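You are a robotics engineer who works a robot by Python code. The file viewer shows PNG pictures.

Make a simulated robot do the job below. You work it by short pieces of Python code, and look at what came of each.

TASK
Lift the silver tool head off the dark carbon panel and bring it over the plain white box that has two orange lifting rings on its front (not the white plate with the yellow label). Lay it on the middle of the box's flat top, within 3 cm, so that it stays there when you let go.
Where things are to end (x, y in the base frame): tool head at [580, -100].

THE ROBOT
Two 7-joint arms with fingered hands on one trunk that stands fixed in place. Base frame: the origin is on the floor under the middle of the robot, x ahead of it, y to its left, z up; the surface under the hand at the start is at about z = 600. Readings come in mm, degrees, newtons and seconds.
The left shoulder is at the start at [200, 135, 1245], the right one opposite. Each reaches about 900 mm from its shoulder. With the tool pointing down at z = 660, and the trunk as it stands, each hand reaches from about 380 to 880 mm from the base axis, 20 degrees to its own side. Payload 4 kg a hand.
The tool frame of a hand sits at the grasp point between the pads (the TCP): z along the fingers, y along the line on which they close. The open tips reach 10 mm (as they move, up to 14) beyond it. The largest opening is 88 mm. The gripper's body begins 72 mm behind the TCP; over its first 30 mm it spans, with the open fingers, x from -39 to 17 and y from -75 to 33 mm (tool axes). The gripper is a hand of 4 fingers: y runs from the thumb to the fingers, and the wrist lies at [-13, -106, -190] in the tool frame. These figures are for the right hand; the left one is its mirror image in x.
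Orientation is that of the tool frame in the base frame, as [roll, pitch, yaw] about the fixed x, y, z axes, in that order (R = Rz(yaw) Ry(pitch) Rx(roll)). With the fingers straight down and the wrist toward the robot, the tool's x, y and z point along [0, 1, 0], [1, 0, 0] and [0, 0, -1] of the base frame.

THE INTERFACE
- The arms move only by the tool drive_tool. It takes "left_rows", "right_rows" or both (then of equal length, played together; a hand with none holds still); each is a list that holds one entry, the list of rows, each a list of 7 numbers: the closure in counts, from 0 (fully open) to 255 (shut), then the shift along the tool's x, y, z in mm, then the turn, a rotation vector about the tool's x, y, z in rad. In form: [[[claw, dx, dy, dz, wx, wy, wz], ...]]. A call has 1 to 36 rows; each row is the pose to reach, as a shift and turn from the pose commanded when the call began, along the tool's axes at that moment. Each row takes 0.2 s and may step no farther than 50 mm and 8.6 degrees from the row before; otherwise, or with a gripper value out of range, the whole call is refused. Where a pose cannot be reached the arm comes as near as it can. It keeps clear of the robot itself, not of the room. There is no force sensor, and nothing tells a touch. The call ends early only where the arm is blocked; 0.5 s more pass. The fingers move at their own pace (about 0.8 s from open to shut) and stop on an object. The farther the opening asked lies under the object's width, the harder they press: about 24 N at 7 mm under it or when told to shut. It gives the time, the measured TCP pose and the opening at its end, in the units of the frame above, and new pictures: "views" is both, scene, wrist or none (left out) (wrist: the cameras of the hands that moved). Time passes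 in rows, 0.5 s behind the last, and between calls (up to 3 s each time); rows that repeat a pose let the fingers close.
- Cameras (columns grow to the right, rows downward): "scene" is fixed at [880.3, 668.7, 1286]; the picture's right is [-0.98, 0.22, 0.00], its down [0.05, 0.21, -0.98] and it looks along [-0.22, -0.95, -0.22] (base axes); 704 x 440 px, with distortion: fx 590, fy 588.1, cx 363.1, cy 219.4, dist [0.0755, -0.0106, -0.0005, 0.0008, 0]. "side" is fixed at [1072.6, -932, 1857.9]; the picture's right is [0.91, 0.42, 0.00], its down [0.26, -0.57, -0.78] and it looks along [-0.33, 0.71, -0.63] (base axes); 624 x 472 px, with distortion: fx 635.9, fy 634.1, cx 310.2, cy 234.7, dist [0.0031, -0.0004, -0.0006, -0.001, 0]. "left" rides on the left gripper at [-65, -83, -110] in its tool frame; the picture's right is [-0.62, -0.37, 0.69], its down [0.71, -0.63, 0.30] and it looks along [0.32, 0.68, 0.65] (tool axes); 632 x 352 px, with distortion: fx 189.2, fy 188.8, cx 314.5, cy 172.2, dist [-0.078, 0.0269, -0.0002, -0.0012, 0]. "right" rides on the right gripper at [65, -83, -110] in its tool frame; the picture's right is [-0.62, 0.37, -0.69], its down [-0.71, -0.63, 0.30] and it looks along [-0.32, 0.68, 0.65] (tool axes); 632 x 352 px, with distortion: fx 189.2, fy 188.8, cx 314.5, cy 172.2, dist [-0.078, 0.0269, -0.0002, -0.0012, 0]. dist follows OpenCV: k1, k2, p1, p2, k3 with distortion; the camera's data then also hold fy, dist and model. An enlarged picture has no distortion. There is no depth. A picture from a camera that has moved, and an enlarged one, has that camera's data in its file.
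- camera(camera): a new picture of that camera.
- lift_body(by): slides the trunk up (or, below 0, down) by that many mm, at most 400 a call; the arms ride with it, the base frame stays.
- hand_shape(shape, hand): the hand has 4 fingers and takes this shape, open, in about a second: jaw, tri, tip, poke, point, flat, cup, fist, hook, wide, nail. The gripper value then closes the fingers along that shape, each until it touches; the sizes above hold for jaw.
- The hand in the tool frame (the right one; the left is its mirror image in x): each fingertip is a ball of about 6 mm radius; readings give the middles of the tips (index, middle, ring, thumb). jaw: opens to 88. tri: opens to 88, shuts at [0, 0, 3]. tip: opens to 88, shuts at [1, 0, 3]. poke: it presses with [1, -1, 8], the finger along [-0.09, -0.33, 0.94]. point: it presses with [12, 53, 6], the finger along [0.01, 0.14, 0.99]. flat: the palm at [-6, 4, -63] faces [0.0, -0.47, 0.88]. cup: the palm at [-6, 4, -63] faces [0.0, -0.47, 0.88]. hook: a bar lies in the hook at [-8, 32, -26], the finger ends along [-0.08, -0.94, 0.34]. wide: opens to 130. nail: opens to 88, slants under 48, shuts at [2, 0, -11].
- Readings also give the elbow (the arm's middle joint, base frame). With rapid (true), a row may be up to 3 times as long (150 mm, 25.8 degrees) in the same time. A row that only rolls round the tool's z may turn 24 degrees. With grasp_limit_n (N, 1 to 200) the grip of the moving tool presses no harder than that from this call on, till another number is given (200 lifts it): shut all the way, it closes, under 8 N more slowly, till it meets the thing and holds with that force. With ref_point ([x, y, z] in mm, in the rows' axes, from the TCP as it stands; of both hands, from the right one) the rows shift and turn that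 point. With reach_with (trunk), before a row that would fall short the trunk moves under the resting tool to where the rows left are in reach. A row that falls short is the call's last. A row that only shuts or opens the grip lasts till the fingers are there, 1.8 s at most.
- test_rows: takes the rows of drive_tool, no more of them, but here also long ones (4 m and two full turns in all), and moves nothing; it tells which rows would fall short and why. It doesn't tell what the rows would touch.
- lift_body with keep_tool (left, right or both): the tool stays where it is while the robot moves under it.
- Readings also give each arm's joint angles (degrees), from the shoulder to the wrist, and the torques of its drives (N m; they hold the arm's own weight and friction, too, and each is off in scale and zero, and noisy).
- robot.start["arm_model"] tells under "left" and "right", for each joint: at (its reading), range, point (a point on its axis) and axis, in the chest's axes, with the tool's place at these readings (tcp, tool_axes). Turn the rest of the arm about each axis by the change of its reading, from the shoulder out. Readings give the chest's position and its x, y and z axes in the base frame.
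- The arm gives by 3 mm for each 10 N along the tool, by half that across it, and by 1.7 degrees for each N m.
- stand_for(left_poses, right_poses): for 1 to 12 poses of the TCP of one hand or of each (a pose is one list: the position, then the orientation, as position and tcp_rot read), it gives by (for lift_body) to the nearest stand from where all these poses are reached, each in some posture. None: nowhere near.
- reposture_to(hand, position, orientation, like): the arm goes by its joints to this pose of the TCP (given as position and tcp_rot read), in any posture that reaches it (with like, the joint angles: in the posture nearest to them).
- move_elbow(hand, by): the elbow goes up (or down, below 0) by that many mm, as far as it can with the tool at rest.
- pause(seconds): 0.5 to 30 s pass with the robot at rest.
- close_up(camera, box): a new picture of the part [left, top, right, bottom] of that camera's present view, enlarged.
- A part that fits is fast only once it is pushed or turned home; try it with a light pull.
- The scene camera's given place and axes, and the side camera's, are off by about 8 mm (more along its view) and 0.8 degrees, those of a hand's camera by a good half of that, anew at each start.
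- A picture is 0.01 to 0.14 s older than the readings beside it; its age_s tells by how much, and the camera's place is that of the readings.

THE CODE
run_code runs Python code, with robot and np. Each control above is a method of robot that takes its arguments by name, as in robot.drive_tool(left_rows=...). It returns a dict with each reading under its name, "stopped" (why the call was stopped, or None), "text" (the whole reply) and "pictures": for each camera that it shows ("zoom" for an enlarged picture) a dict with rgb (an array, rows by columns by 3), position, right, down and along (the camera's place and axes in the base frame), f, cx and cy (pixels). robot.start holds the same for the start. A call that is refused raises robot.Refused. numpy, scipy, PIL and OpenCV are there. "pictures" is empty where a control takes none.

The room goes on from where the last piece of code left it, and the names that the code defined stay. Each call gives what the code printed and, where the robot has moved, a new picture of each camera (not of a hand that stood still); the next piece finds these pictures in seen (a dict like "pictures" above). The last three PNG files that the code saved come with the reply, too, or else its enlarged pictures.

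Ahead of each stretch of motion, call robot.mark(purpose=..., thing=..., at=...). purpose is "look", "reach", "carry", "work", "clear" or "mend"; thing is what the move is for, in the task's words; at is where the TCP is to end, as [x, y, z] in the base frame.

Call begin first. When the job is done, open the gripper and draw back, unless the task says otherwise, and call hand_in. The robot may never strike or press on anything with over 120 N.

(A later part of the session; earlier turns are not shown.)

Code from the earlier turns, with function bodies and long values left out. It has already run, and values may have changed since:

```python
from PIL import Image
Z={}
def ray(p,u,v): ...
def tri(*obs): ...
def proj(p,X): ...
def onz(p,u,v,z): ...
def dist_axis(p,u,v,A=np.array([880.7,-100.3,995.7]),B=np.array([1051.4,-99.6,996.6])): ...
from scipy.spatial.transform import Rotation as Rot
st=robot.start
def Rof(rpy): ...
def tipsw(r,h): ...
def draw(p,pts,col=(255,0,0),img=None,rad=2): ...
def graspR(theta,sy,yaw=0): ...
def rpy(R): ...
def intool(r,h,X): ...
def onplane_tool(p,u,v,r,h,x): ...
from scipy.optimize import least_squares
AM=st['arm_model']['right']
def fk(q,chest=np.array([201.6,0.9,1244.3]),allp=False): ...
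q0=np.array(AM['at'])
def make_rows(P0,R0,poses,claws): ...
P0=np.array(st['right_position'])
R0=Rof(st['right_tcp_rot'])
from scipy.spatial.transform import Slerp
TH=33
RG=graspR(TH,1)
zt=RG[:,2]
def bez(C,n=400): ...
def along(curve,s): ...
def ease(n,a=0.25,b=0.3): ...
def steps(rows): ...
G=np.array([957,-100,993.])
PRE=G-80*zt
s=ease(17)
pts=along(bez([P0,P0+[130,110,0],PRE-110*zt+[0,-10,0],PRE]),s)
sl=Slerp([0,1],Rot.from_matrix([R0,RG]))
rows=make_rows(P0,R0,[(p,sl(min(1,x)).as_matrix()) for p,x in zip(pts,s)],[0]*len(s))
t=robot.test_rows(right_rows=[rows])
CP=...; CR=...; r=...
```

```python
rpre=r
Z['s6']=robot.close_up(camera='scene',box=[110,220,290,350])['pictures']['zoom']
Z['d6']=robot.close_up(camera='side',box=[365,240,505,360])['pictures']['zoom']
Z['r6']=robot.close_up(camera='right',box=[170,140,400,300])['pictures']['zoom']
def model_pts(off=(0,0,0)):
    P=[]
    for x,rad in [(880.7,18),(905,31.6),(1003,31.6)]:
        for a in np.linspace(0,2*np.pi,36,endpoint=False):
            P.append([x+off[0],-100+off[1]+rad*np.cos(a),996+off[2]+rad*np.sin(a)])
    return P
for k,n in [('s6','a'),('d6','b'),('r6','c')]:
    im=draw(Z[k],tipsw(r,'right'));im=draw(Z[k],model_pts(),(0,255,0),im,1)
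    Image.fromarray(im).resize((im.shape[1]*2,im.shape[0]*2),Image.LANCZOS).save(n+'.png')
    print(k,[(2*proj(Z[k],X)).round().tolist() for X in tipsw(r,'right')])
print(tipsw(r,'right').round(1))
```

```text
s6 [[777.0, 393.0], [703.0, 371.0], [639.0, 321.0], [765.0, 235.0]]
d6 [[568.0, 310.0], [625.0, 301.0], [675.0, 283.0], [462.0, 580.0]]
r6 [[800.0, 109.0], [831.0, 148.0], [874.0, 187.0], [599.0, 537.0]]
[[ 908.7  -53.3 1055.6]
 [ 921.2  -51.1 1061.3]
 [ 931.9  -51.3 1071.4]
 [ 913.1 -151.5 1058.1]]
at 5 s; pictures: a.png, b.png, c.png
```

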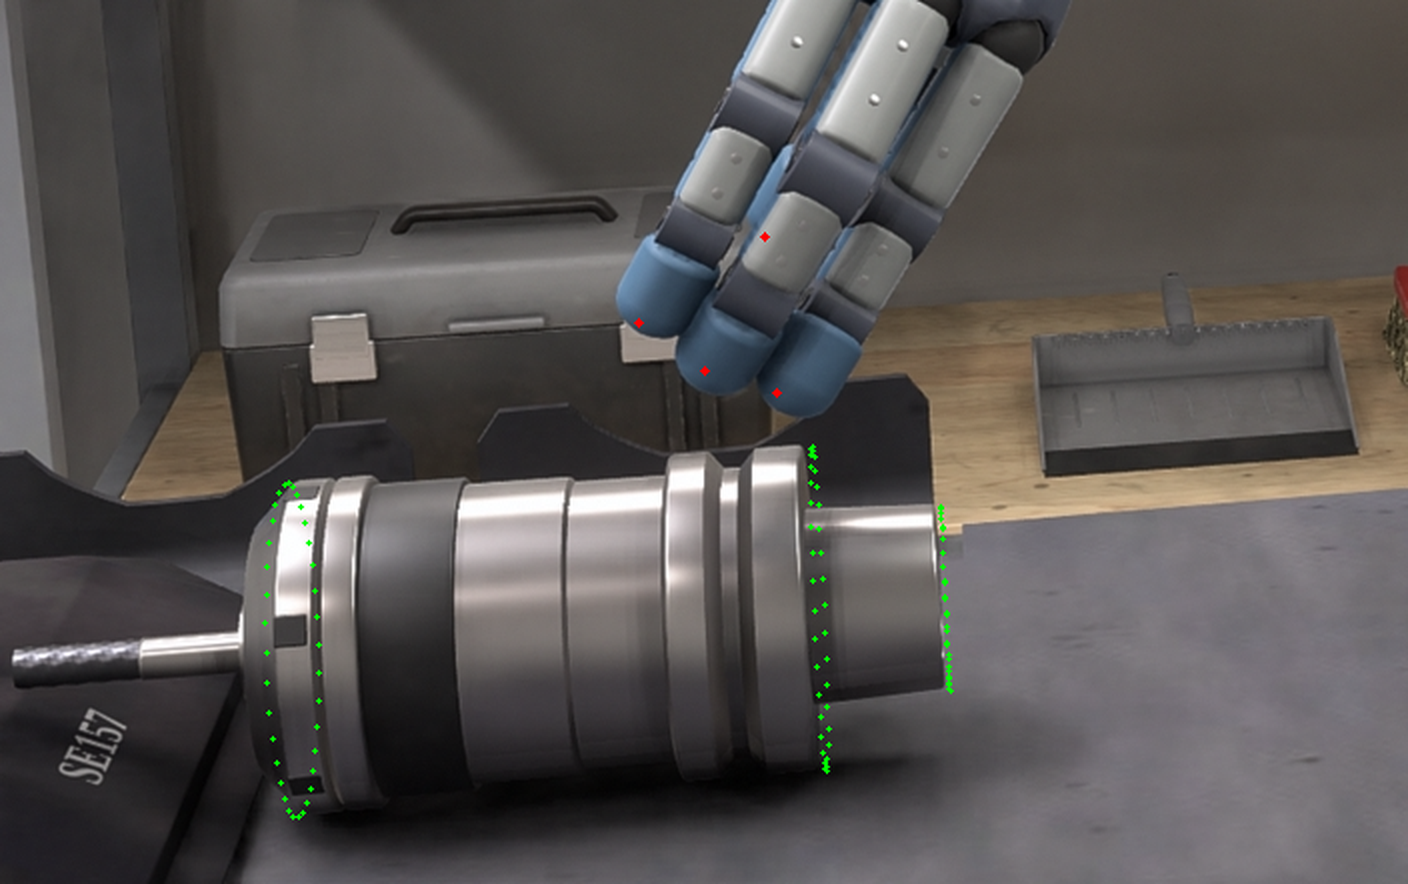

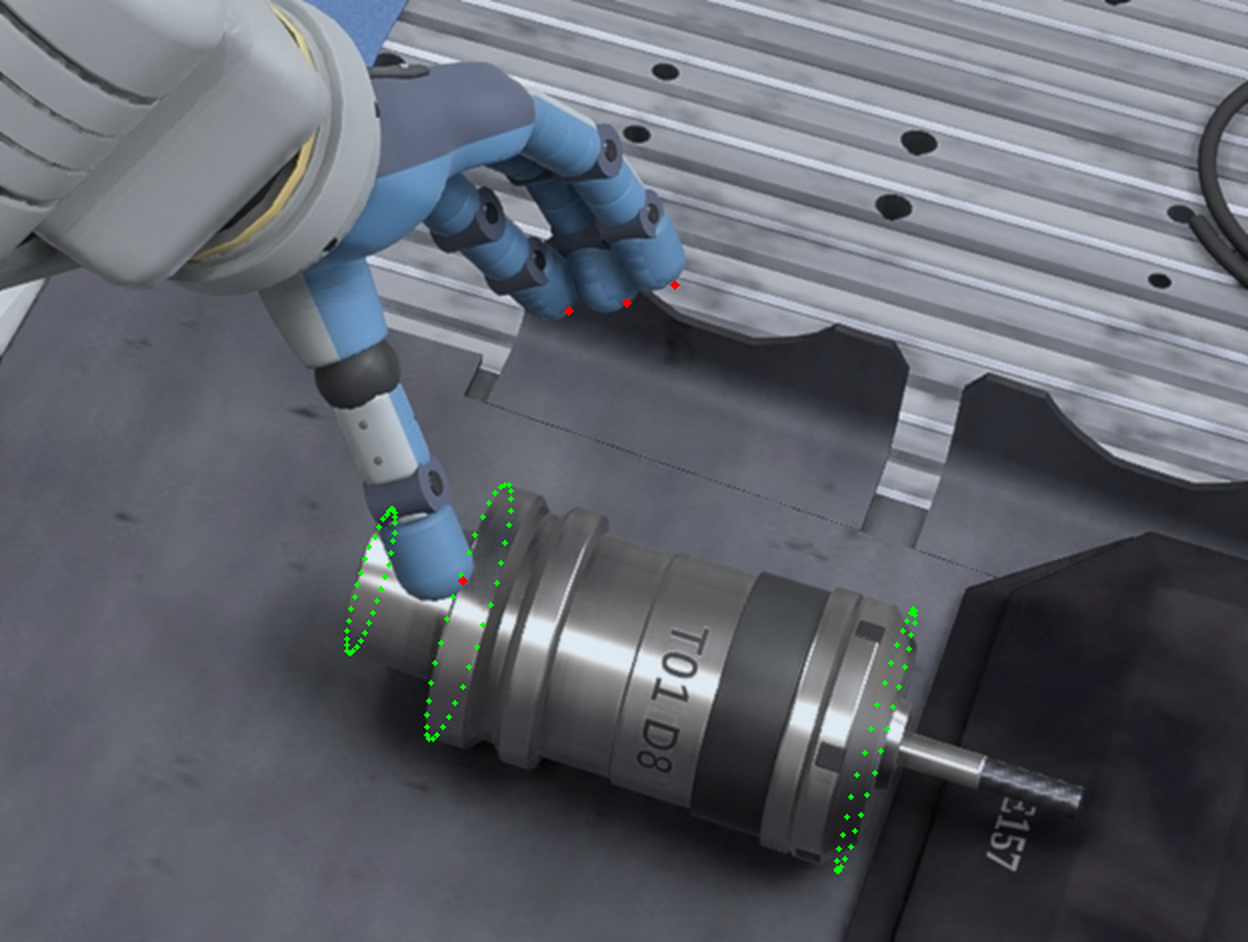

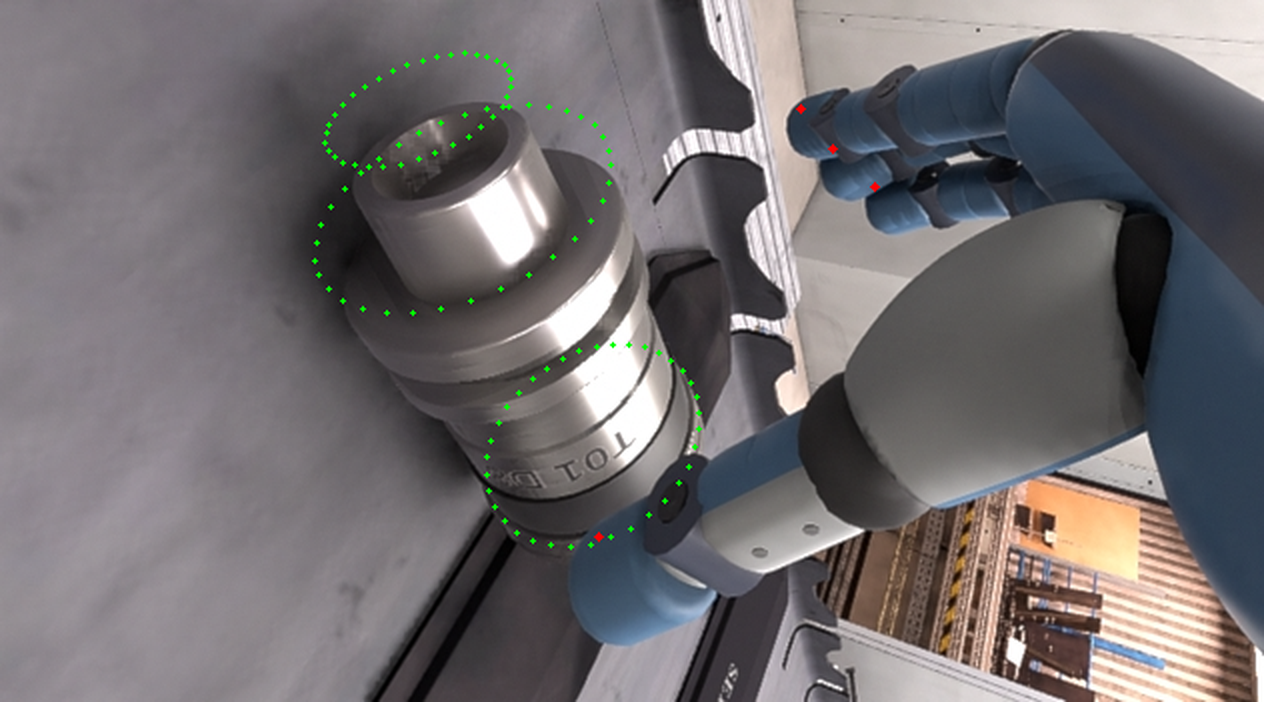

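```python
T=tipsw(r,'right')
for n,a,b,i in [('index',(806,375),(548,290),0),('middle',(722,354),(607,282),1),('ring',(657,298),(656,260),2)]:
    X,e=tri((Z['s6'],a[0]/2,a[1]/2),(Z['d6'],b[0]/2,b[1]/2));print(n,X,e,(T[i]-X).round(1))
# thumb from side ray
o,d=ray(Z['d6'],437/2,565/2);Xt=o+d*((T[3]-o)@d);print('thumb side',(T[3]-Xt).round(1))
# hand cam rays vs readings
for n,a,i in [('index',(818,128),0),('middle',(850,174),1),('ring',(892,210),2),('thumb',(620,592),3)]:
    o,d=ray(Z['r6'],a[0]/2,a[1]/2);Xt=o+d*((T[i]-o)@d);print(n,'handcam',(T[i]-Xt).round(1),np.linalg.norm(T[i]-o).round())
# circle fit in the hand camera: back face rim and flange back rim
rim=[(355,195),(375,157),(420,122),(470,104),(505,105),(528,125),(520,160),(490,185),(440,203),(390,208)]
def fitcirc(p,pts,rad,x0):
    def f(c):
        out=[]
        for u,v in pts:
            o,d=ray(p,u/2,v/2);X=o+d*(c[0]-o[0])/d[0];out.append(np.hypot(X[1]-c[1],X[2]-c[2])-rad)
        return out
    s=least_squares(f,x0);return s.x.round(1),np.round(s.fun,1)
print(fitcirc(Z['r6'],rim,17.8,[885,-100,995]))
fl=[(345,290),(360,325),(400,350),(450,352),(510,330),(570,285),(610,230),(615,190),(590,157),(555,148)]
print(fitcirc(Z['r6'],fl,31.0,[910,-100,995]))
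print(tri((Z['r6'],443/2,155/2),(Z['s1'],605,191),(Z['d1'],90,178)))
print(Z['r6']['position'])
```

```text
index [ 903.2  -52.3 1058.8] [0.1, 0.1] [ 5.5 -1.  -3.2]
middle [ 916.9  -50.2 1064.6] [0.8, 0.8] [ 4.3 -0.9 -3.3]
ring [ 927.5  -50.4 1075.8] [0.9, 0.9] [ 4.4 -0.9 -4.4]
thumb side [ 6.2 -0.4 -1.7]
index handcam [-3.8  1.4 -4.5] 182.0
middle handcam [-5.   2.9 -5.2] 190.0
ring handcam [-4.1  2.8 -5. ] 194.0
thumb handcam [-3.5  4.8 -5.4] 133.0
(array([898.4, -95.3, 990.2]), array([ 2. , -0.5, -1. , -0. ,  0.2,  0.1,  0.6, -0. , -1.4, -0.5]))
(array([918.8, -99.5, 993.5]), array([-0.5, -0.5,  0.5,  1.1,  0.1, -1.1, -0.5,  0.3,  0.7, -0.2]))
(array([ 883.6, -103.4,  998.6]), [6.1, 4.6, 2.7])
[ 798.3 -185.1 1115.6]
at 5 s; pictures: none, as the robot has not moved
```

```python
G=np.array([958,-99,991.])
s=ease(7,0.25,0.55)
poses=[(CP+(G-CP)*x,RG) for x in s]+[(G,RG)]
rows=make_rows(CP,CR,poses,[0]*7+[255])
print(steps(rows));t=robot.test_rows(right_rows=[rows]);print(t['text'])
if 'every row is in reach' in t['text']:
    robot.mark(purpose='reach',thing='silver tool head',at=G.tolist())
    r=robot.drive_tool(right_rows=[rows],views='both');print(r['text'])
    CP=G.copy();rg=r
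    Z['s7']=robot.close_up(camera='scene',box=[80,240,260,360])['pictures']['zoom']
    Z['d7']=robot.close_up(camera='side',box=[375,260,505,370])['pictures']['zoom']
    Z['r7']=robot.close_up(camera='right',box=[220,120,450,320])['pictures']['zoom']
```

```text
(np.float64(16.4), np.float64(0.0))
every row is in reach
right fingertips at the last pose, as now bent (base frame): [[953.0, -50.0, 988.0], [966.0, -49.0, 995.0], [976.0, -49.0, 1005.0], [957.0, -149.0, 991.0]]
time: 8.5
left_position: [549.6, 124.1, 1192.0]
left_tcp_rot: [-179.8, 0.0, 90.1]
left_gripper_width: 87.6
left_shape: jaw
left_fingertips: [[-5.7, 49.7, 2.1], [9.4, 49.7, 2.9], [22.6, 50.3, -0.4], [-0.6, -49.2, 0.5]]
left_joint angles: [-2.9, -4.1, -3.2, 144.9, -0.1, 2.2, -0.3]
left_joint torques: [-0.05, -5.52, 0.18, -4.94, -0.02, -0.48, -0.03]
left_elbow: [210.9, 140.6, 1605.9]
right_position: [956.1, -100.5, 990.4]
right_tcp_rot: [180.0, 33.1, 180.0]
right_gripper_width: 46.0
right_shape: jaw
right_fingertips: [[4.7, 28.8, 4.2], [-9.8, 31.4, 2.6], [-23.3, 30.2, 0.3], [0.0, -31.5, 3.3]]
right_joint angles: [7.9, 80.8, 6.3, 35.3, 48.8, 49.6, -137.7]
right_joint torques: [-0.93, -23.9, 0.94, -5.99, 0.74, 0.22, 0.15]
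right_elbow: [557.4, -180.6, 1266.9]
right joints allow a turn about the tool's z of: [40.0, 0.0]
trunk travel left (down, up): [-700.0, 70.0]
chest position: [202.3, 0.6, 1244.2]
chest axes: [[1.0, 0.0, -0.0016], [0.0, 1.0, 0.0001], [0.0016, -0.0001, 1.0]]
at 8 s; pictures: scene, right, side, 130_zoom.png, 131_zoom.png, 132_zoom.png
```

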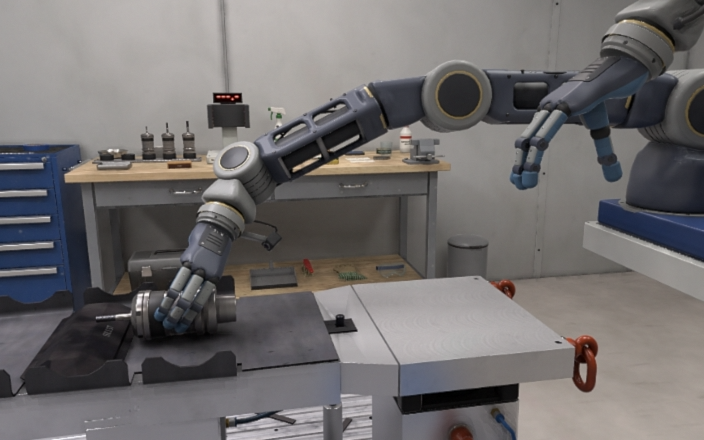

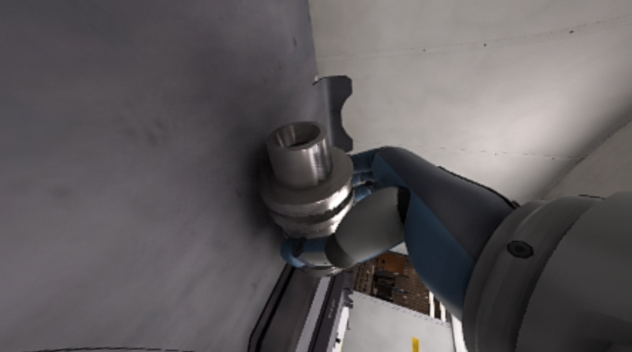

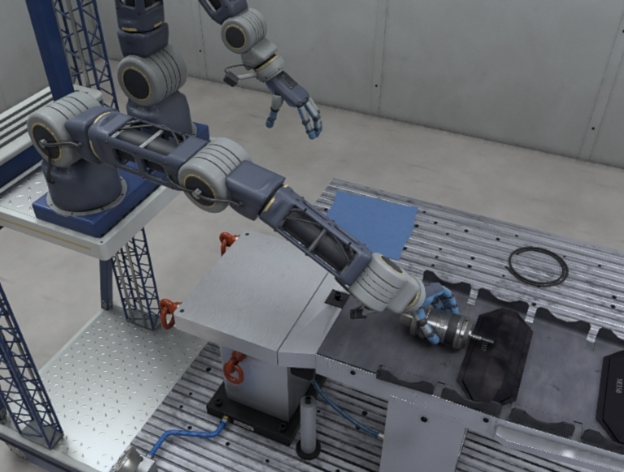

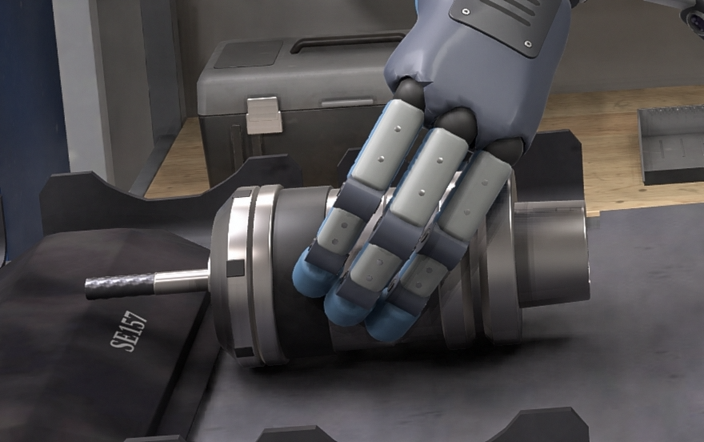

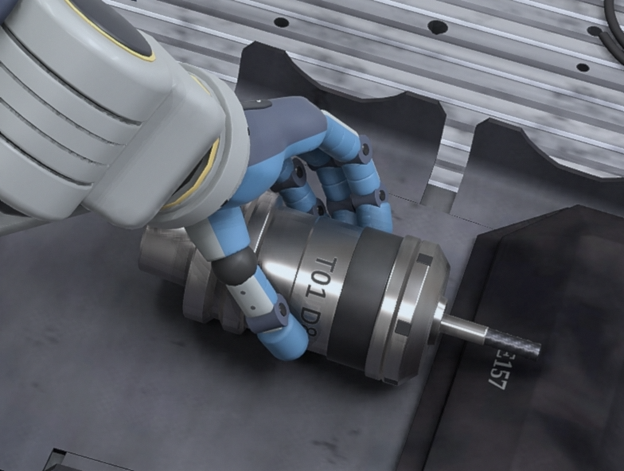

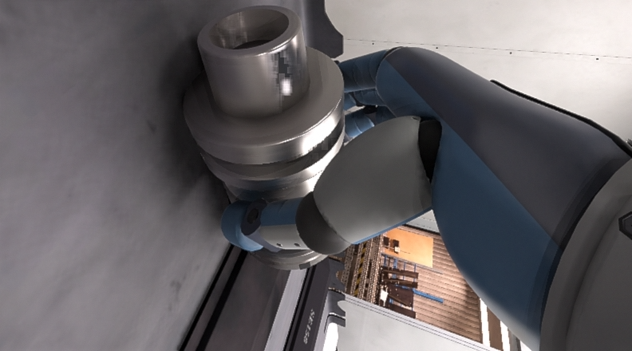

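```python
L=np.array([940,-99,1042.])
s=ease(8,0.5,0.35)
pts=along(bez([CP,CP+[0,0,35],L]),s)
rows=make_rows(CP,CR,[(p,RG) for p in pts],[255]*len(s))
print(steps(rows));t=robot.test_rows(right_rows=[rows]);print(t['text'])
if 'every row is in reach' in t['text']:
    robot.mark(purpose='carry',thing='silver tool head',at=L.tolist())
    r=robot.drive_tool(right_rows=[rows],views='both');print(r['text'])
    CP=L.copy();rl=r
    Z['s8']=robot.close_up(camera='scene',box=[95,215,275,345])['pictures']['zoom']
    Z['d8']=robot.close_up(camera='side',box=[375,245,505,355])['pictures']['zoom']
    Z['r8']=robot.close_up(camera='right',box=[220,120,450,320])['pictures']['zoom']
```

```text
(np.float64(10.0), np.float64(0.0))
every row is in reach
right fingertips at the last pose, as now bent (base frame): [[936.0, -69.0, 1038.0], [948.0, -68.0, 1046.0], [958.0, -69.0, 1056.0], [940.0, -131.0, 1041.0]]
time: 11.1
left_position: [549.7, 124.1, 1192.1]
left_tcp_rot: [-179.8, 0.0, 90.1]
left_gripper_width: 87.6
left_shape: jaw
left_fingertips: [[-5.7, 49.7, 2.1], [9.4, 49.7, 2.9], [22.6, 50.3, -0.4], [-0.6, -49.2, 0.5]]
left_joint angles: [-2.6, -4.2, -2.9, 144.9, -0.1, 2.3, -0.3]
left_joint torques: [-0.3, -5.29, -0.05, -5.08, 0.04, -0.51, -0.02]
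left_elbow: [209.1, 137.5, 1608.7]
right_position: [938.1, -98.2, 1044.9]
right_tcp_rot: [179.8, 33.0, 179.8]
right_gripper_width: 44.0
right_shape: jaw
right_fingertips: [[5.7, 31.2, 3.7], [-7.6, 31.2, 3.5], [-23.1, 28.6, 0.1], [0.0, -31.5, 3.3]]
right_joint angles: [8.5, 69.6, 6.0, 50.0, 52.1, 47.4, -141.2]
right_joint torques: [-0.49, -33.18, 2.89, -11.56, 2.04, 0.24, -0.06]
right_elbow: [547.9, -182.9, 1336.2]
right joints allow a turn about the tool's z of: [40.0, -20.0]
trunk travel left (down, up): [-700.0, 70.0]
chest position: [202.8, 1.1, 1244.5]
chest axes: [[1.0, 0.0, -0.0021], [0.0, 1.0, 0.0001], [0.0021, -0.0001, 1.0]]
at 11 s; pictures: scene, right, side, 136_zoom.png, 137_zoom.png, 138_zoom.png
```

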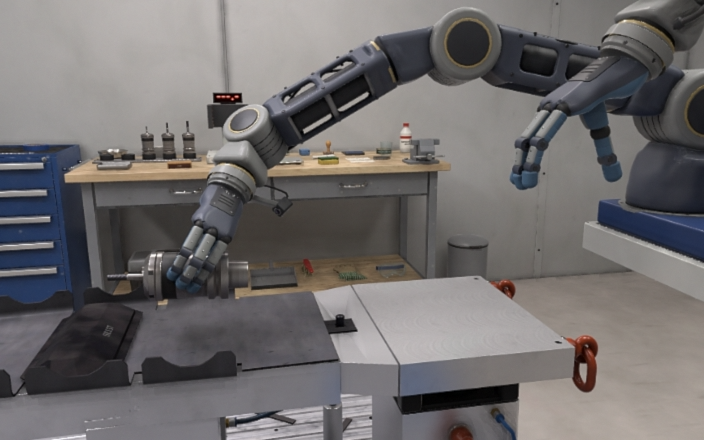

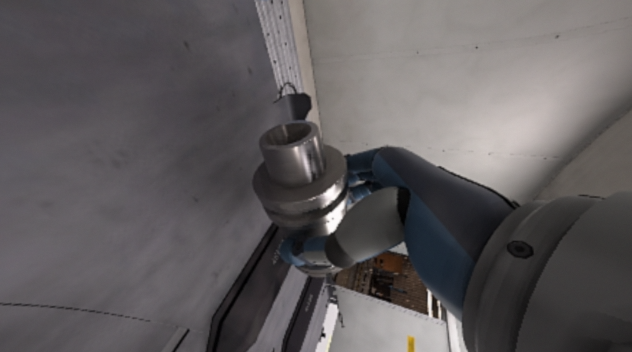

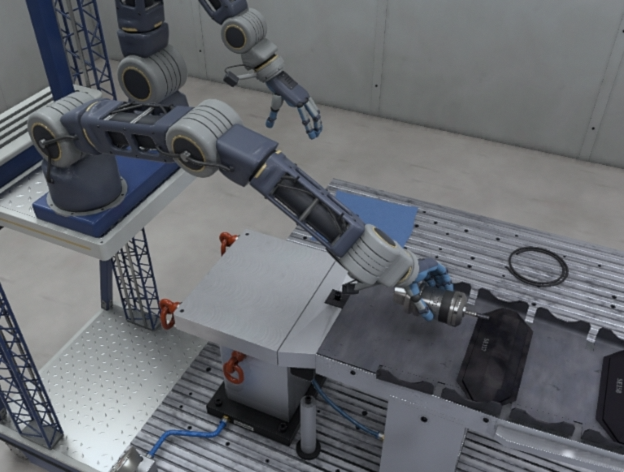

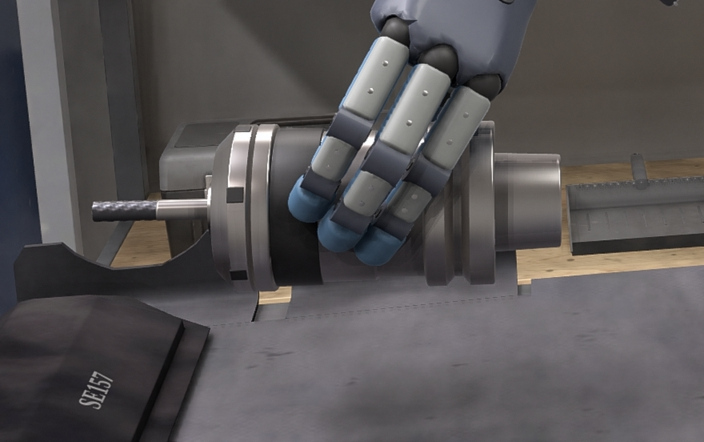

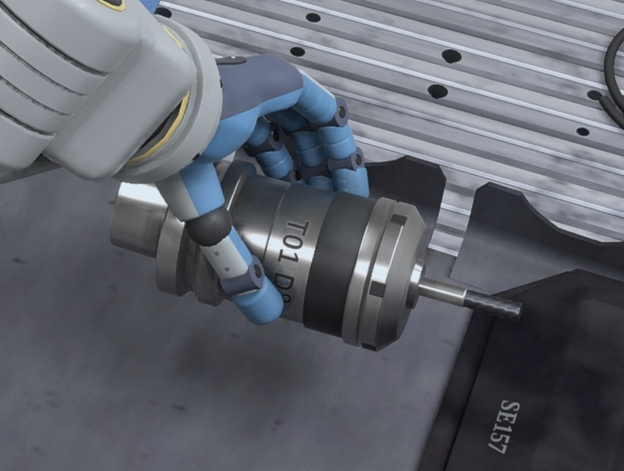

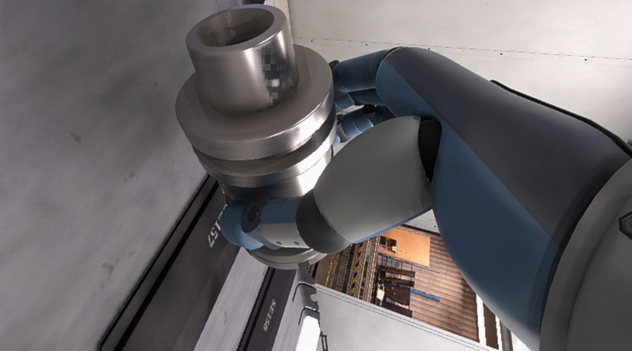

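```python
tp,e1=tri((Z['s8'],92,212),(Z['d8'],521,311));fs,e3=tri((Z['s8'],157,210),(Z['d8'],465,298));bk,e2=tri((Z['s8'],561,200),(Z['d8'],117,212))
print(tp,e1,fs,e3,bk,e2);a=(tp-bk);print(np.linalg.norm(a),'pitch',np.degrees(np.arcsin(a[2]/np.linalg.norm(a))),'yaw',np.degrees(np.arctan2(a[1],a[0])))
com=bk+a/np.linalg.norm(a)*73;print('com',com,'rel tcp',com-np.array(rl['right_position']),'before',np.array([953.7,-100,996.1])-rg['right_position'])
z2=robot.close_up(camera='right',box=[220,120,450,320])['pictures']['zoom']
Image.fromarray(np.vstack([Z['r7']['rgb'],Z['r8']['rgb'],z2['rgb']])).save('a.png')
```

```text
[1033.9  -98.2 1050.7] [1.3, 1.3] [1011.3  -99.3 1049.5] [1.3, 1.3] [ 862.6 -103.6 1041.7] [1.0, 1.0]
171.62123994424473 pitch 3.006030369124979 yaw 1.8055737515171941
com [ 935.46335889 -101.30308151 1045.52819749] rel tcp [-2.63664111 -3.10308151  0.62819749] before [-2.4  0.5  5.7]
at 11 s; pictures: a.png
```

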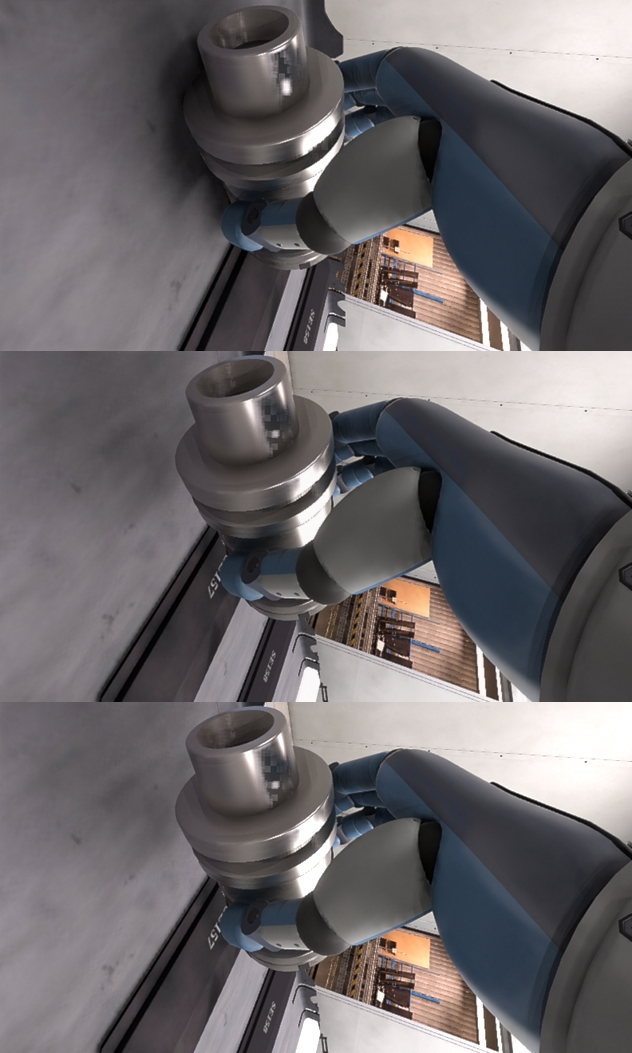

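```python
RP=graspR(30.3,1,-1.5)
H=np.array([577,-99,1006.])
s=ease(18,0.3,0.45)
pts=along(bez([CP,CP+[-150,0,8],[640,-99,1055],[580,-99,1050],H]),s)
sl=Slerp([0,1],Rot.from_matrix([CR,RP]))
rows=make_rows(CP,CR,[(p,sl(min(1,x)).as_matrix()) for p,x in zip(pts,s)],[255]*len(s))
print(pts.round().tolist())
print(steps(rows));t=robot.test_rows(right_rows=[rows]);print(t['text'])
if 'every row is in reach' in t['text']:
    robot.mark(purpose='carry',thing='silver tool head',at=H.tolist())
    r=robot.drive_tool(right_rows=[rows],views='both');print(r['text'])
    CP,CR=H.copy(),RP.copy();rh=r
    Z['s9']=robot.close_up(camera='scene',box=[355,240,535,360])['pictures']['zoom']
    Z['d9']=robot.close_up(camera='side',box=[195,225,335,335])['pictures']['zoom']
    Z['r9']=robot.close_up(camera='right',box=[220,120,450,320])['pictures']['zoom']
```

```text
[[936.0, -99.0, 1042.0], [924.0, -99.0, 1043.0], [904.0, -99.0, 1044.0], [879.0, -99.0, 1045.0], [851.0, -99.0, 1046.0], [822.0, -99.0, 1047.0], [793.0, -99.0, 1048.0], [764.0, -99.0, 1049.0], [735.0, -99.0, 1050.0], [706.0, -99.0, 1049.0], [677.0, -99.0, 1049.0], [649.0, -99.0, 1047.0], [624.0, -99.0, 1043.0], [603.0, -99.0, 1037.0], [587.0, -99.0, 1028.0], [579.0, -99.0, 1017.0], [577.0, -99.0, 1009.0], [577.0, -99.0, 1006.0]]
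(np.float64(29.1), np.float64(0.2))
every row is in reach
right fingertips at the last pose, as now bent (base frame): [[574.0, -68.0, 1001.0], [585.0, -68.0, 1007.0], [596.0, -71.0, 1018.0], [576.0, -131.0, 1004.0]]
time: 16.0
left_position: [550.6, 123.9, 1192.1]
left_tcp_rot: [-179.9, 0.0, 90.1]
left_gripper_width: 87.6
left_shape: jaw
left_fingertips: [[-5.7, 49.7, 2.1], [9.4, 49.7, 2.9], [22.6, 50.3, -0.4], [-0.6, -49.2, 0.5]]
left_joint angles: [-3.4, -3.8, -3.7, 145.0, -0.5, 1.7, 0.1]
left_joint torques: [-0.35, -4.98, -0.05, -4.6, 0.04, -0.5, -0.02]
left_elbow: [213.1, 138.1, 1609.7]
right_position: [576.6, -99.3, 1007.9]
right_tcp_rot: [-179.7, 30.3, 178.4]
right_gripper_width: 43.6
right_shape: jaw
right_fingertips: [[5.7, 31.2, 3.7], [-9.1, 32.0, 2.6], [-23.1, 28.6, 0.1], [0.9, -32.4, 3.1]]
right_joint angles: [64.5, 65.0, 58.8, 140.4, 20.4, -13.6, -150.4]
right_joint torques: [-0.71, -13.88, 9.82, -0.1, -0.64, 0.75, -0.09]
right_elbow: [373.2, -424.1, 1383.5]
right joints allow a turn about the tool's z of: [20.0, -150.0]
trunk travel left (down, up): [-700.0, 70.0]
chest position: [202.4, -0.5, 1246.5]
chest axes: [[1.0, 0.0, -0.0015], [0.0, 1.0, 0.0003], [0.0015, -0.0003, 1.0]]
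at 16 s; pictures: scene, right, side, 143_zoom.png, 144_zoom.png, 145_zoom.png
```

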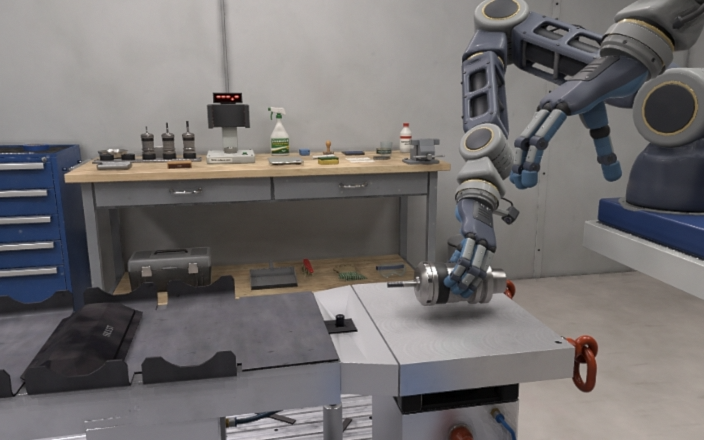

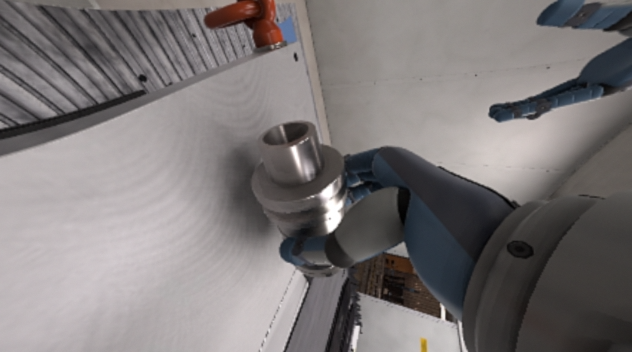

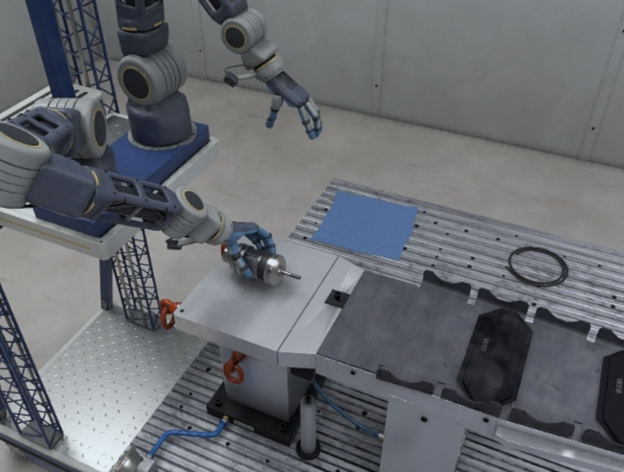

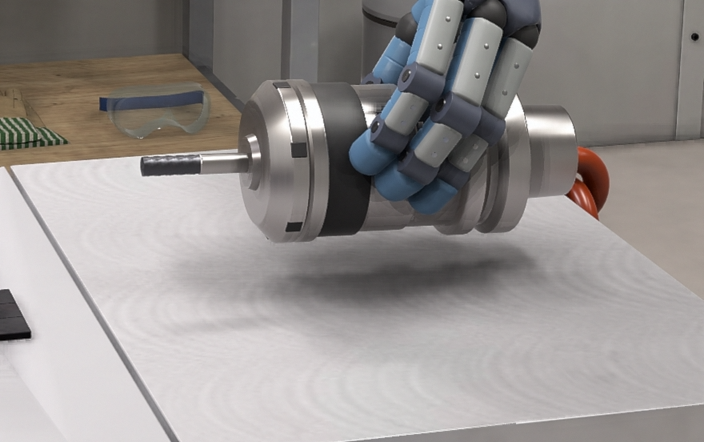

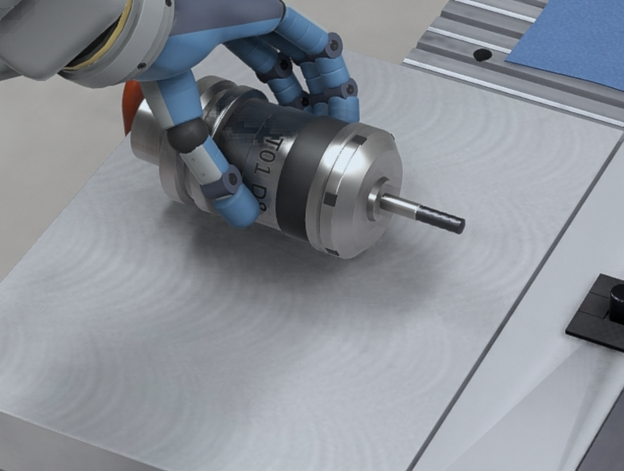

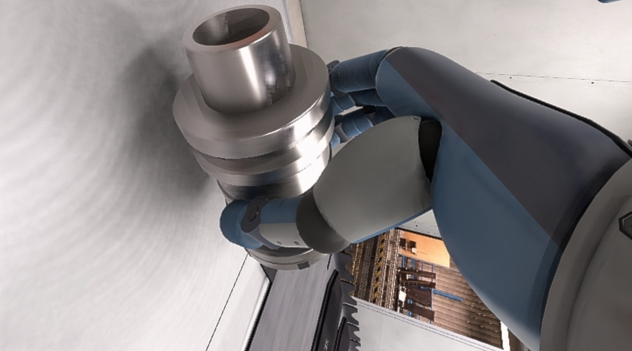

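```python
tp,e1=tri((Z['s9'],142,166),(Z['d9'],462,226));fs,e3=tri((Z['s9'],202,164),(Z['d9'],417,212));nb,e4=tri((Z['s9'],248,163),(Z['d9'],383,201))
print(tp,e1,fs,e3,nb,e4)
# axis fit from silhouettes
sil=[('s9',290,79,31.6),('s9',295,241,31.6),('s9',497,233,31.6),('s9',545,105,18.8),('s9',550,196,18.5),('s9',345,83,29.7),('s9',345,236,29.7),('d9',212,76,31.6),('d9',172,202,31.6),('d9',372,124,31.6),('d9',335,257,31.6),('d9',141,160,18.3)]
def f(p):
    A=np.array([500,p[0],p[1]]);B=np.array([670,p[2],p[3]]);out=[]
    for k,u,v,rad in sil: out.append(abs((lambda o,d,a:(o-A)@(np.cross(d,a)/np.linalg.norm(np.cross(d,a))))(*ray(Z[k],u,v),(B-A)/np.linalg.norm(B-A)))-rad)
    for X in (tp,fs,nb):
        t=(X[0]-500)/170;out+=list((A+(B-A)*t-X)[1:])
    return out
sol=least_squares(f,[-100,1005,-100,1008]);print(sol.x.round(1),np.round(sol.fun,1))
print('pitch',np.degrees(np.arctan2(sol.x[3]-sol.x[1],170)))
print(tipsw(rh,'right').round(1))
```

```text
[ 670.2 -104.2 1010.8] [0.1, 0.1] [ 646.5 -103.4 1009.9] [0.3, 0.3] [ 628.2 -102.3 1009.2] [0.5, 0.5]
[ -97.8 1006.6 -104.2 1010.6] [ 0.4 -0.4  0.  -0.4 -0.5  0.   0.4 -0.4  0.4  0.7  0.4 -0.6  0.  -0.2
  0.1  0.2 -0.3  0.4]
pitch 1.364729663370546
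[[ 574.5  -68.  1001.7]
 [ 586.7  -67.6 1010.1]
 [ 597.5  -71.3 1019.3]
 [ 576.4 -131.7 1004.9]]
at 16 s; pictures: none, as the robot has not moved
```

```python
RP2=graspR(29.0,1,-1.0)
Dn=np.array([577,-99,989.5])
s=ease(6,0.25,0.6)
sl=Slerp([0,1],Rot.from_matrix([CR,RP2]))
rows=make_rows(CP,CR,[(CP+(Dn-CP)*x,sl(min(1,x*1.3)).as_matrix()) for x in s],[255]*len(s))
print(steps(rows));t=robot.test_rows(right_rows=[rows]);print(t['text'])
if 'every row is in reach' in t['text']:
    robot.mark(purpose='carry',thing='silver tool head',at=Dn.tolist())
    r=robot.drive_tool(right_rows=[rows],views='both');print(r['text'])
    CP,CR=Dn.copy(),RP2.copy();rd=r
    Z['s10']=robot.close_up(camera='scene',box=[355,240,535,360])['pictures']['zoom']
    Z['d10']=robot.close_up(camera='side',box=[195,225,335,335])['pictures']['zoom']
    Z['r10']=robot.close_up(camera='right',box=[220,120,450,320])['pictures']['zoom']
```

```text
(np.float64(3.9), np.float64(0.4))
every row is in reach
right fingertips at the last pose, as now bent (base frame): [[574.0, -68.0, 984.0], [585.0, -68.0, 992.0], [596.0, -70.0, 1001.0], [576.0, -131.0, 987.0]]
time: 17.7
left_position: [548.3, 124.1, 1192.6]
left_tcp_rot: [-179.8, 0.0, 90.1]
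left_gripper_width: 87.6
left_shape: jaw
left_fingertips: [[-5.7, 49.7, 2.1], [9.4, 49.7, 2.9], [22.6, 50.3, -0.4], [-0.6, -49.2, 0.5]]
left_joint angles: [-3.8, -3.4, -4.2, 145.4, -0.4, 1.0, 0.0]
left_joint torques: [-0.32, -4.97, -0.02, -5.02, 0.01, -0.5, -0.02]
left_elbow: [215.5, 132.9, 1608.7]
right_position: [576.1, -100.9, 991.3]
right_tcp_rot: [-180.0, 29.2, 178.8]
right_gripper_width: 43.6
right_shape: jaw
right_fingertips: [[5.7, 31.2, 3.7], [-9.1, 32.0, 2.6], [-23.1, 28.6, 0.1], [0.9, -32.4, 3.1]]
right_joint angles: [63.3, 67.1, 56.2, 139.0, 18.0, -13.2, -149.9]
right_joint torques: [-0.37, -14.23, 9.17, 0.77, -0.62, 0.57, -0.06]
right_elbow: [383.1, -425.6, 1369.3]
right joints allow a turn about the tool's z of: [30.0, -150.0]
trunk travel left (down, up): [-704.0, 66.0]
chest position: [201.6, -0.4, 1249.6]
chest axes: [[1.0, 0.0, -0.0015], [0.0, 1.0, 0.0003], [0.0015, -0.0003, 1.0]]
at 18 s; pictures: scene, right, side, 149_zoom.png, 150_zoom.png, 151_zoom.png
```

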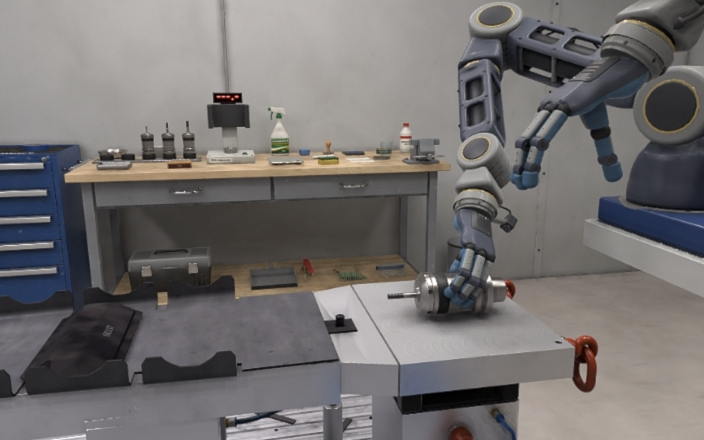

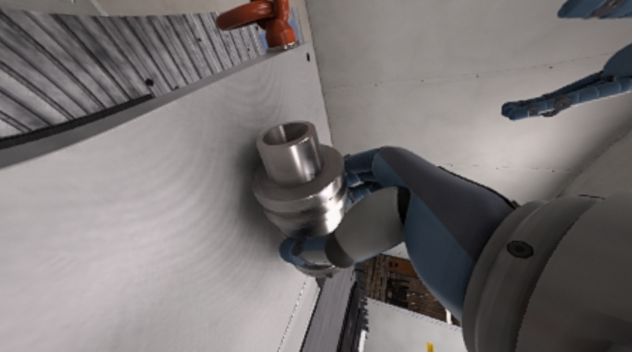

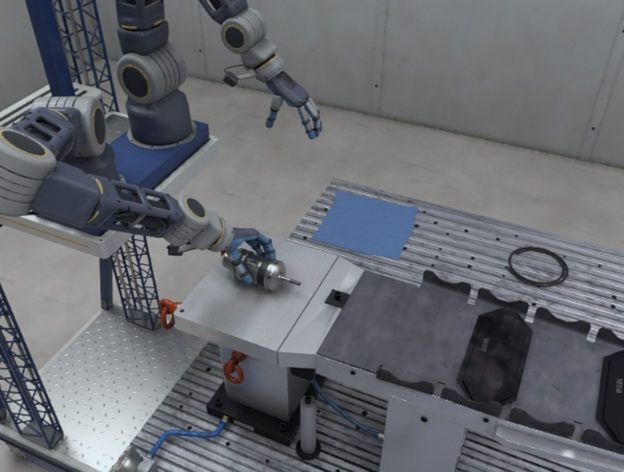

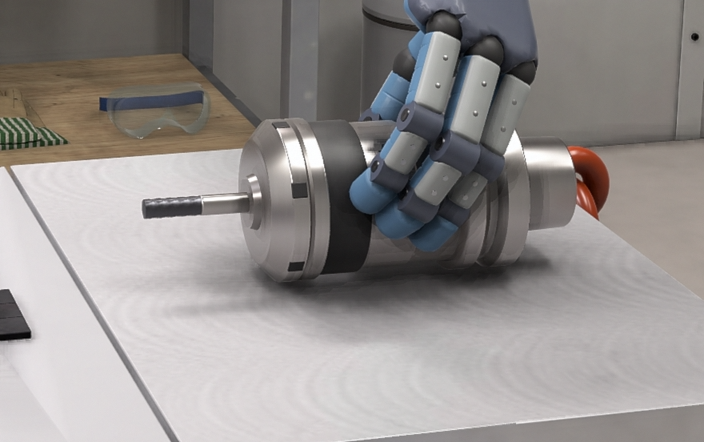

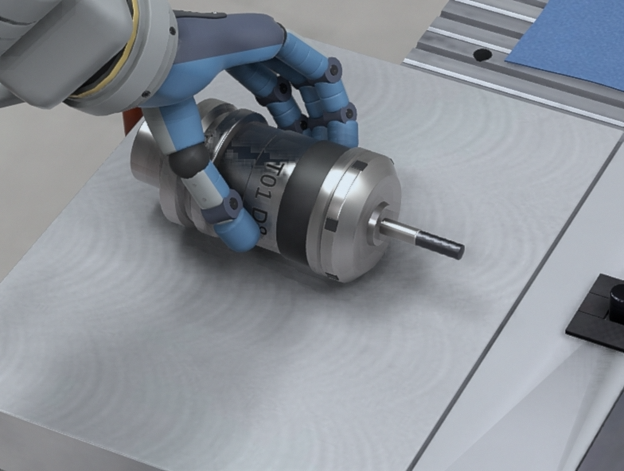

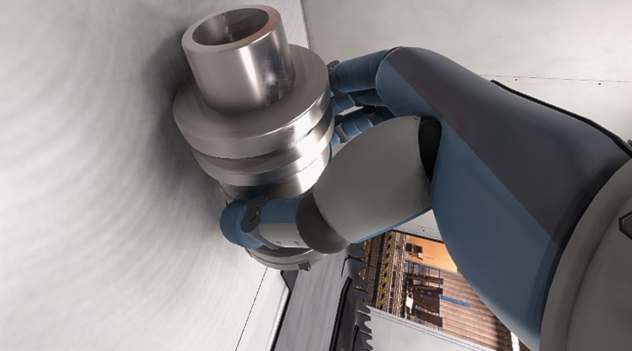

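```python
tp,e1=tri((Z['s10'],144,209),(Z['d10'],461,251));fs,e3=tri((Z['s10'],203,205),(Z['d10'],418,238));nb,e4=tri((Z['s10'],249,203),(Z['d10'],383,226))
print(tp,e1,fs,e3,nb,e4)
sil=[('s10',290,118,31.6),('s10',297,281,31.6),('s10',497,265,31.6),('s10',545,136,18.8),('s10',550,228,18.5),('s10',345,121,29.7),('s10',345,272,29.7),('d10',212,99,31.6),('d10',172,224,31.6),('d10',372,149,31.6),('d10',335,281,31.6),('d10',141,182,18.3)]
sol=least_squares(f,[-100,1005,-100,1008]);print(sol.x.round(1),np.round(sol.fun,1))
# torque per newton of vertical load
def Jz(r):
    q=np.array(r['right_joint angles']);P,_=fk(q);return np.array([(fk(q+np.eye(7)[i]*0.01)[0]-P)[2]/np.radians(0.01)/1000 for i in range(7)])
for x in (rpre,rg,rl,rh,rd): print(Jz(x).round(3),x['right_joint torques'])
a=robot.close_up(camera='scene',box=[405,285,505,335])['pictures']['zoom']
b=robot.close_up(camera='right',box=[215,130,335,290])['pictures']['zoom']
```

```text
[ 669.2 -103.2  993.6] [0.2, 0.2] [ 646.2 -102.8  993.2] [0.6, 0.6] [ 627.5 -102.   992.8] [0.5, 0.5]
[ -98.8  993.  -103.2  993.3] [ 0.3  0.1 -0.3 -0.3 -0.2 -0.3 -0.1 -0.4  0.3  0.7  0.4 -0.6 -0.  -0.3
  0.2  0.1 -0.1  0.5]
[ 0.    -0.69   0.152 -0.36   0.09   0.012 -0.01 ] [-0.18, -21.42, 1.24, -5.45, 0.39, 0.32, 0.09]
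[ 0.    -0.743  0.137 -0.382  0.101 -0.008 -0.01 ] [-0.93, -23.9, 0.94, -5.99, 0.74, 0.22, 0.15]
[ 0.    -0.723  0.137 -0.376  0.097  0.001 -0.01 ] [-0.49, -33.18, 2.89, -11.56, 2.04, 0.24, -0.06]
[ 0.    -0.129  0.321 -0.01  -0.039  0.029 -0.009] [-0.71, -13.88, 9.82, -0.1, -0.64, 0.75, -0.09]
[ 0.    -0.137  0.323  0.009 -0.037  0.031 -0.008] [-0.37, -14.23, 9.17, 0.77, -0.62, 0.57, -0.06]
at 18 s; pictures: 153_zoom.png, 154_zoom.png
```

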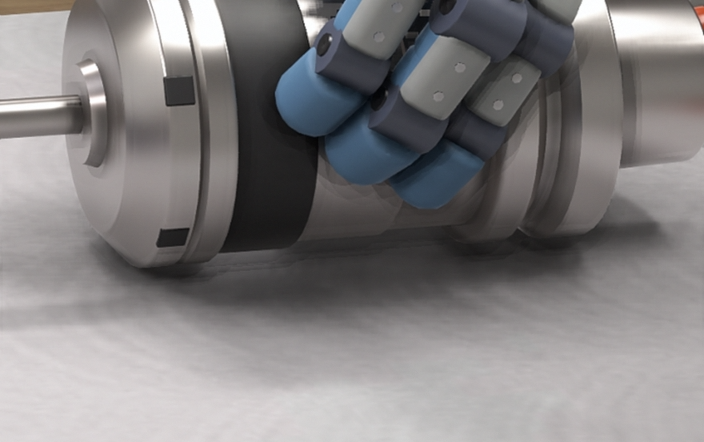

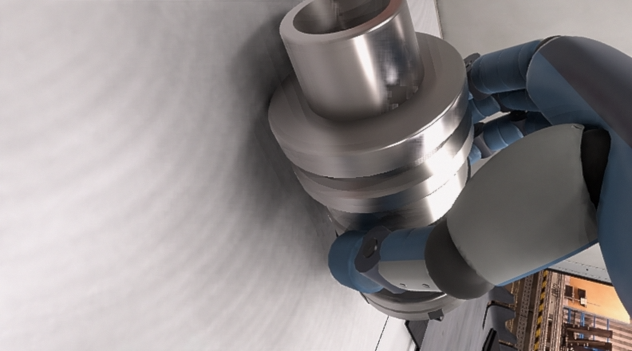

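```python
D2=CP+[0,0,-2.2]
cl=[255,130,120,110,100,90,78,60,35,0]
poses=[(CP+[0,0,-1.5],CR)]+[(D2,CR)]*(len(cl)-1)
rows=make_rows(CP,CR,poses,cl)
robot.mark(purpose='clear',thing='silver tool head',at=D2.tolist())
r=robot.drive_tool(right_rows=[rows],views='both');print(r['text'])
CP=D2.copy();ro=r
Z['s11']=robot.close_up(camera='scene',box=[355,240,535,360])['pictures']['zoom']
Z['d11']=robot.close_up(camera='side',box=[195,225,335,335])['pictures']['zoom']
Z['r11']=robot.close_up(camera='right',box=[220,120,450,320])['pictures']['zoom']
```

```text
time: 21.2
left_position: [548.3, 124.2, 1192.7]
left_tcp_rot: [-179.8, 0.0, 90.1]
left_gripper_width: 87.6
left_shape: jaw
left_fingertips: [[-5.7, 49.7, 2.1], [9.4, 49.7, 2.9], [22.6, 50.3, -0.4], [-0.6, -49.2, 0.5]]
left_joint angles: [-3.9, -3.3, -4.2, 145.3, -0.4, 1.0, 0.0]
left_joint torques: [-0.11, -5.68, 0.2, -5.06, 0.03, -0.46, 0.01]
left_elbow: [215.5, 132.9, 1608.7]
right_position: [573.9, -99.8, 987.9]
right_tcp_rot: [179.9, 29.2, 178.7]
right_gripper_width: 87.1
right_shape: jaw
right_fingertips: [[6.0, 48.3, 2.9], [-10.6, 50.0, 3.3], [-23.2, 50.0, 1.2], [0.0, -49.9, 1.0]]
right_joint angles: [63.2, 67.7, 55.7, 138.8, 17.5, -13.4, -149.9]
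right_joint torques: [-0.19, -13.18, 5.16, 0.59, -0.08, 0.31, 0.03]
right_elbow: [380.2, -428.7, 1368.7]
right joints allow a turn about the tool's z of: [30.0, -140.0]
trunk travel left (down, up): [-704.0, 66.0]
chest position: [201.3, -0.3, 1249.7]
chest axes: [[1.0, 0.0, -0.0013], [0.0, 1.0, 0.0003], [0.0013, -0.0003, 1.0]]
at 21 s; pictures: scene, right, side, 156_zoom.png, 157_zoom.png, 158_zoom.png
```

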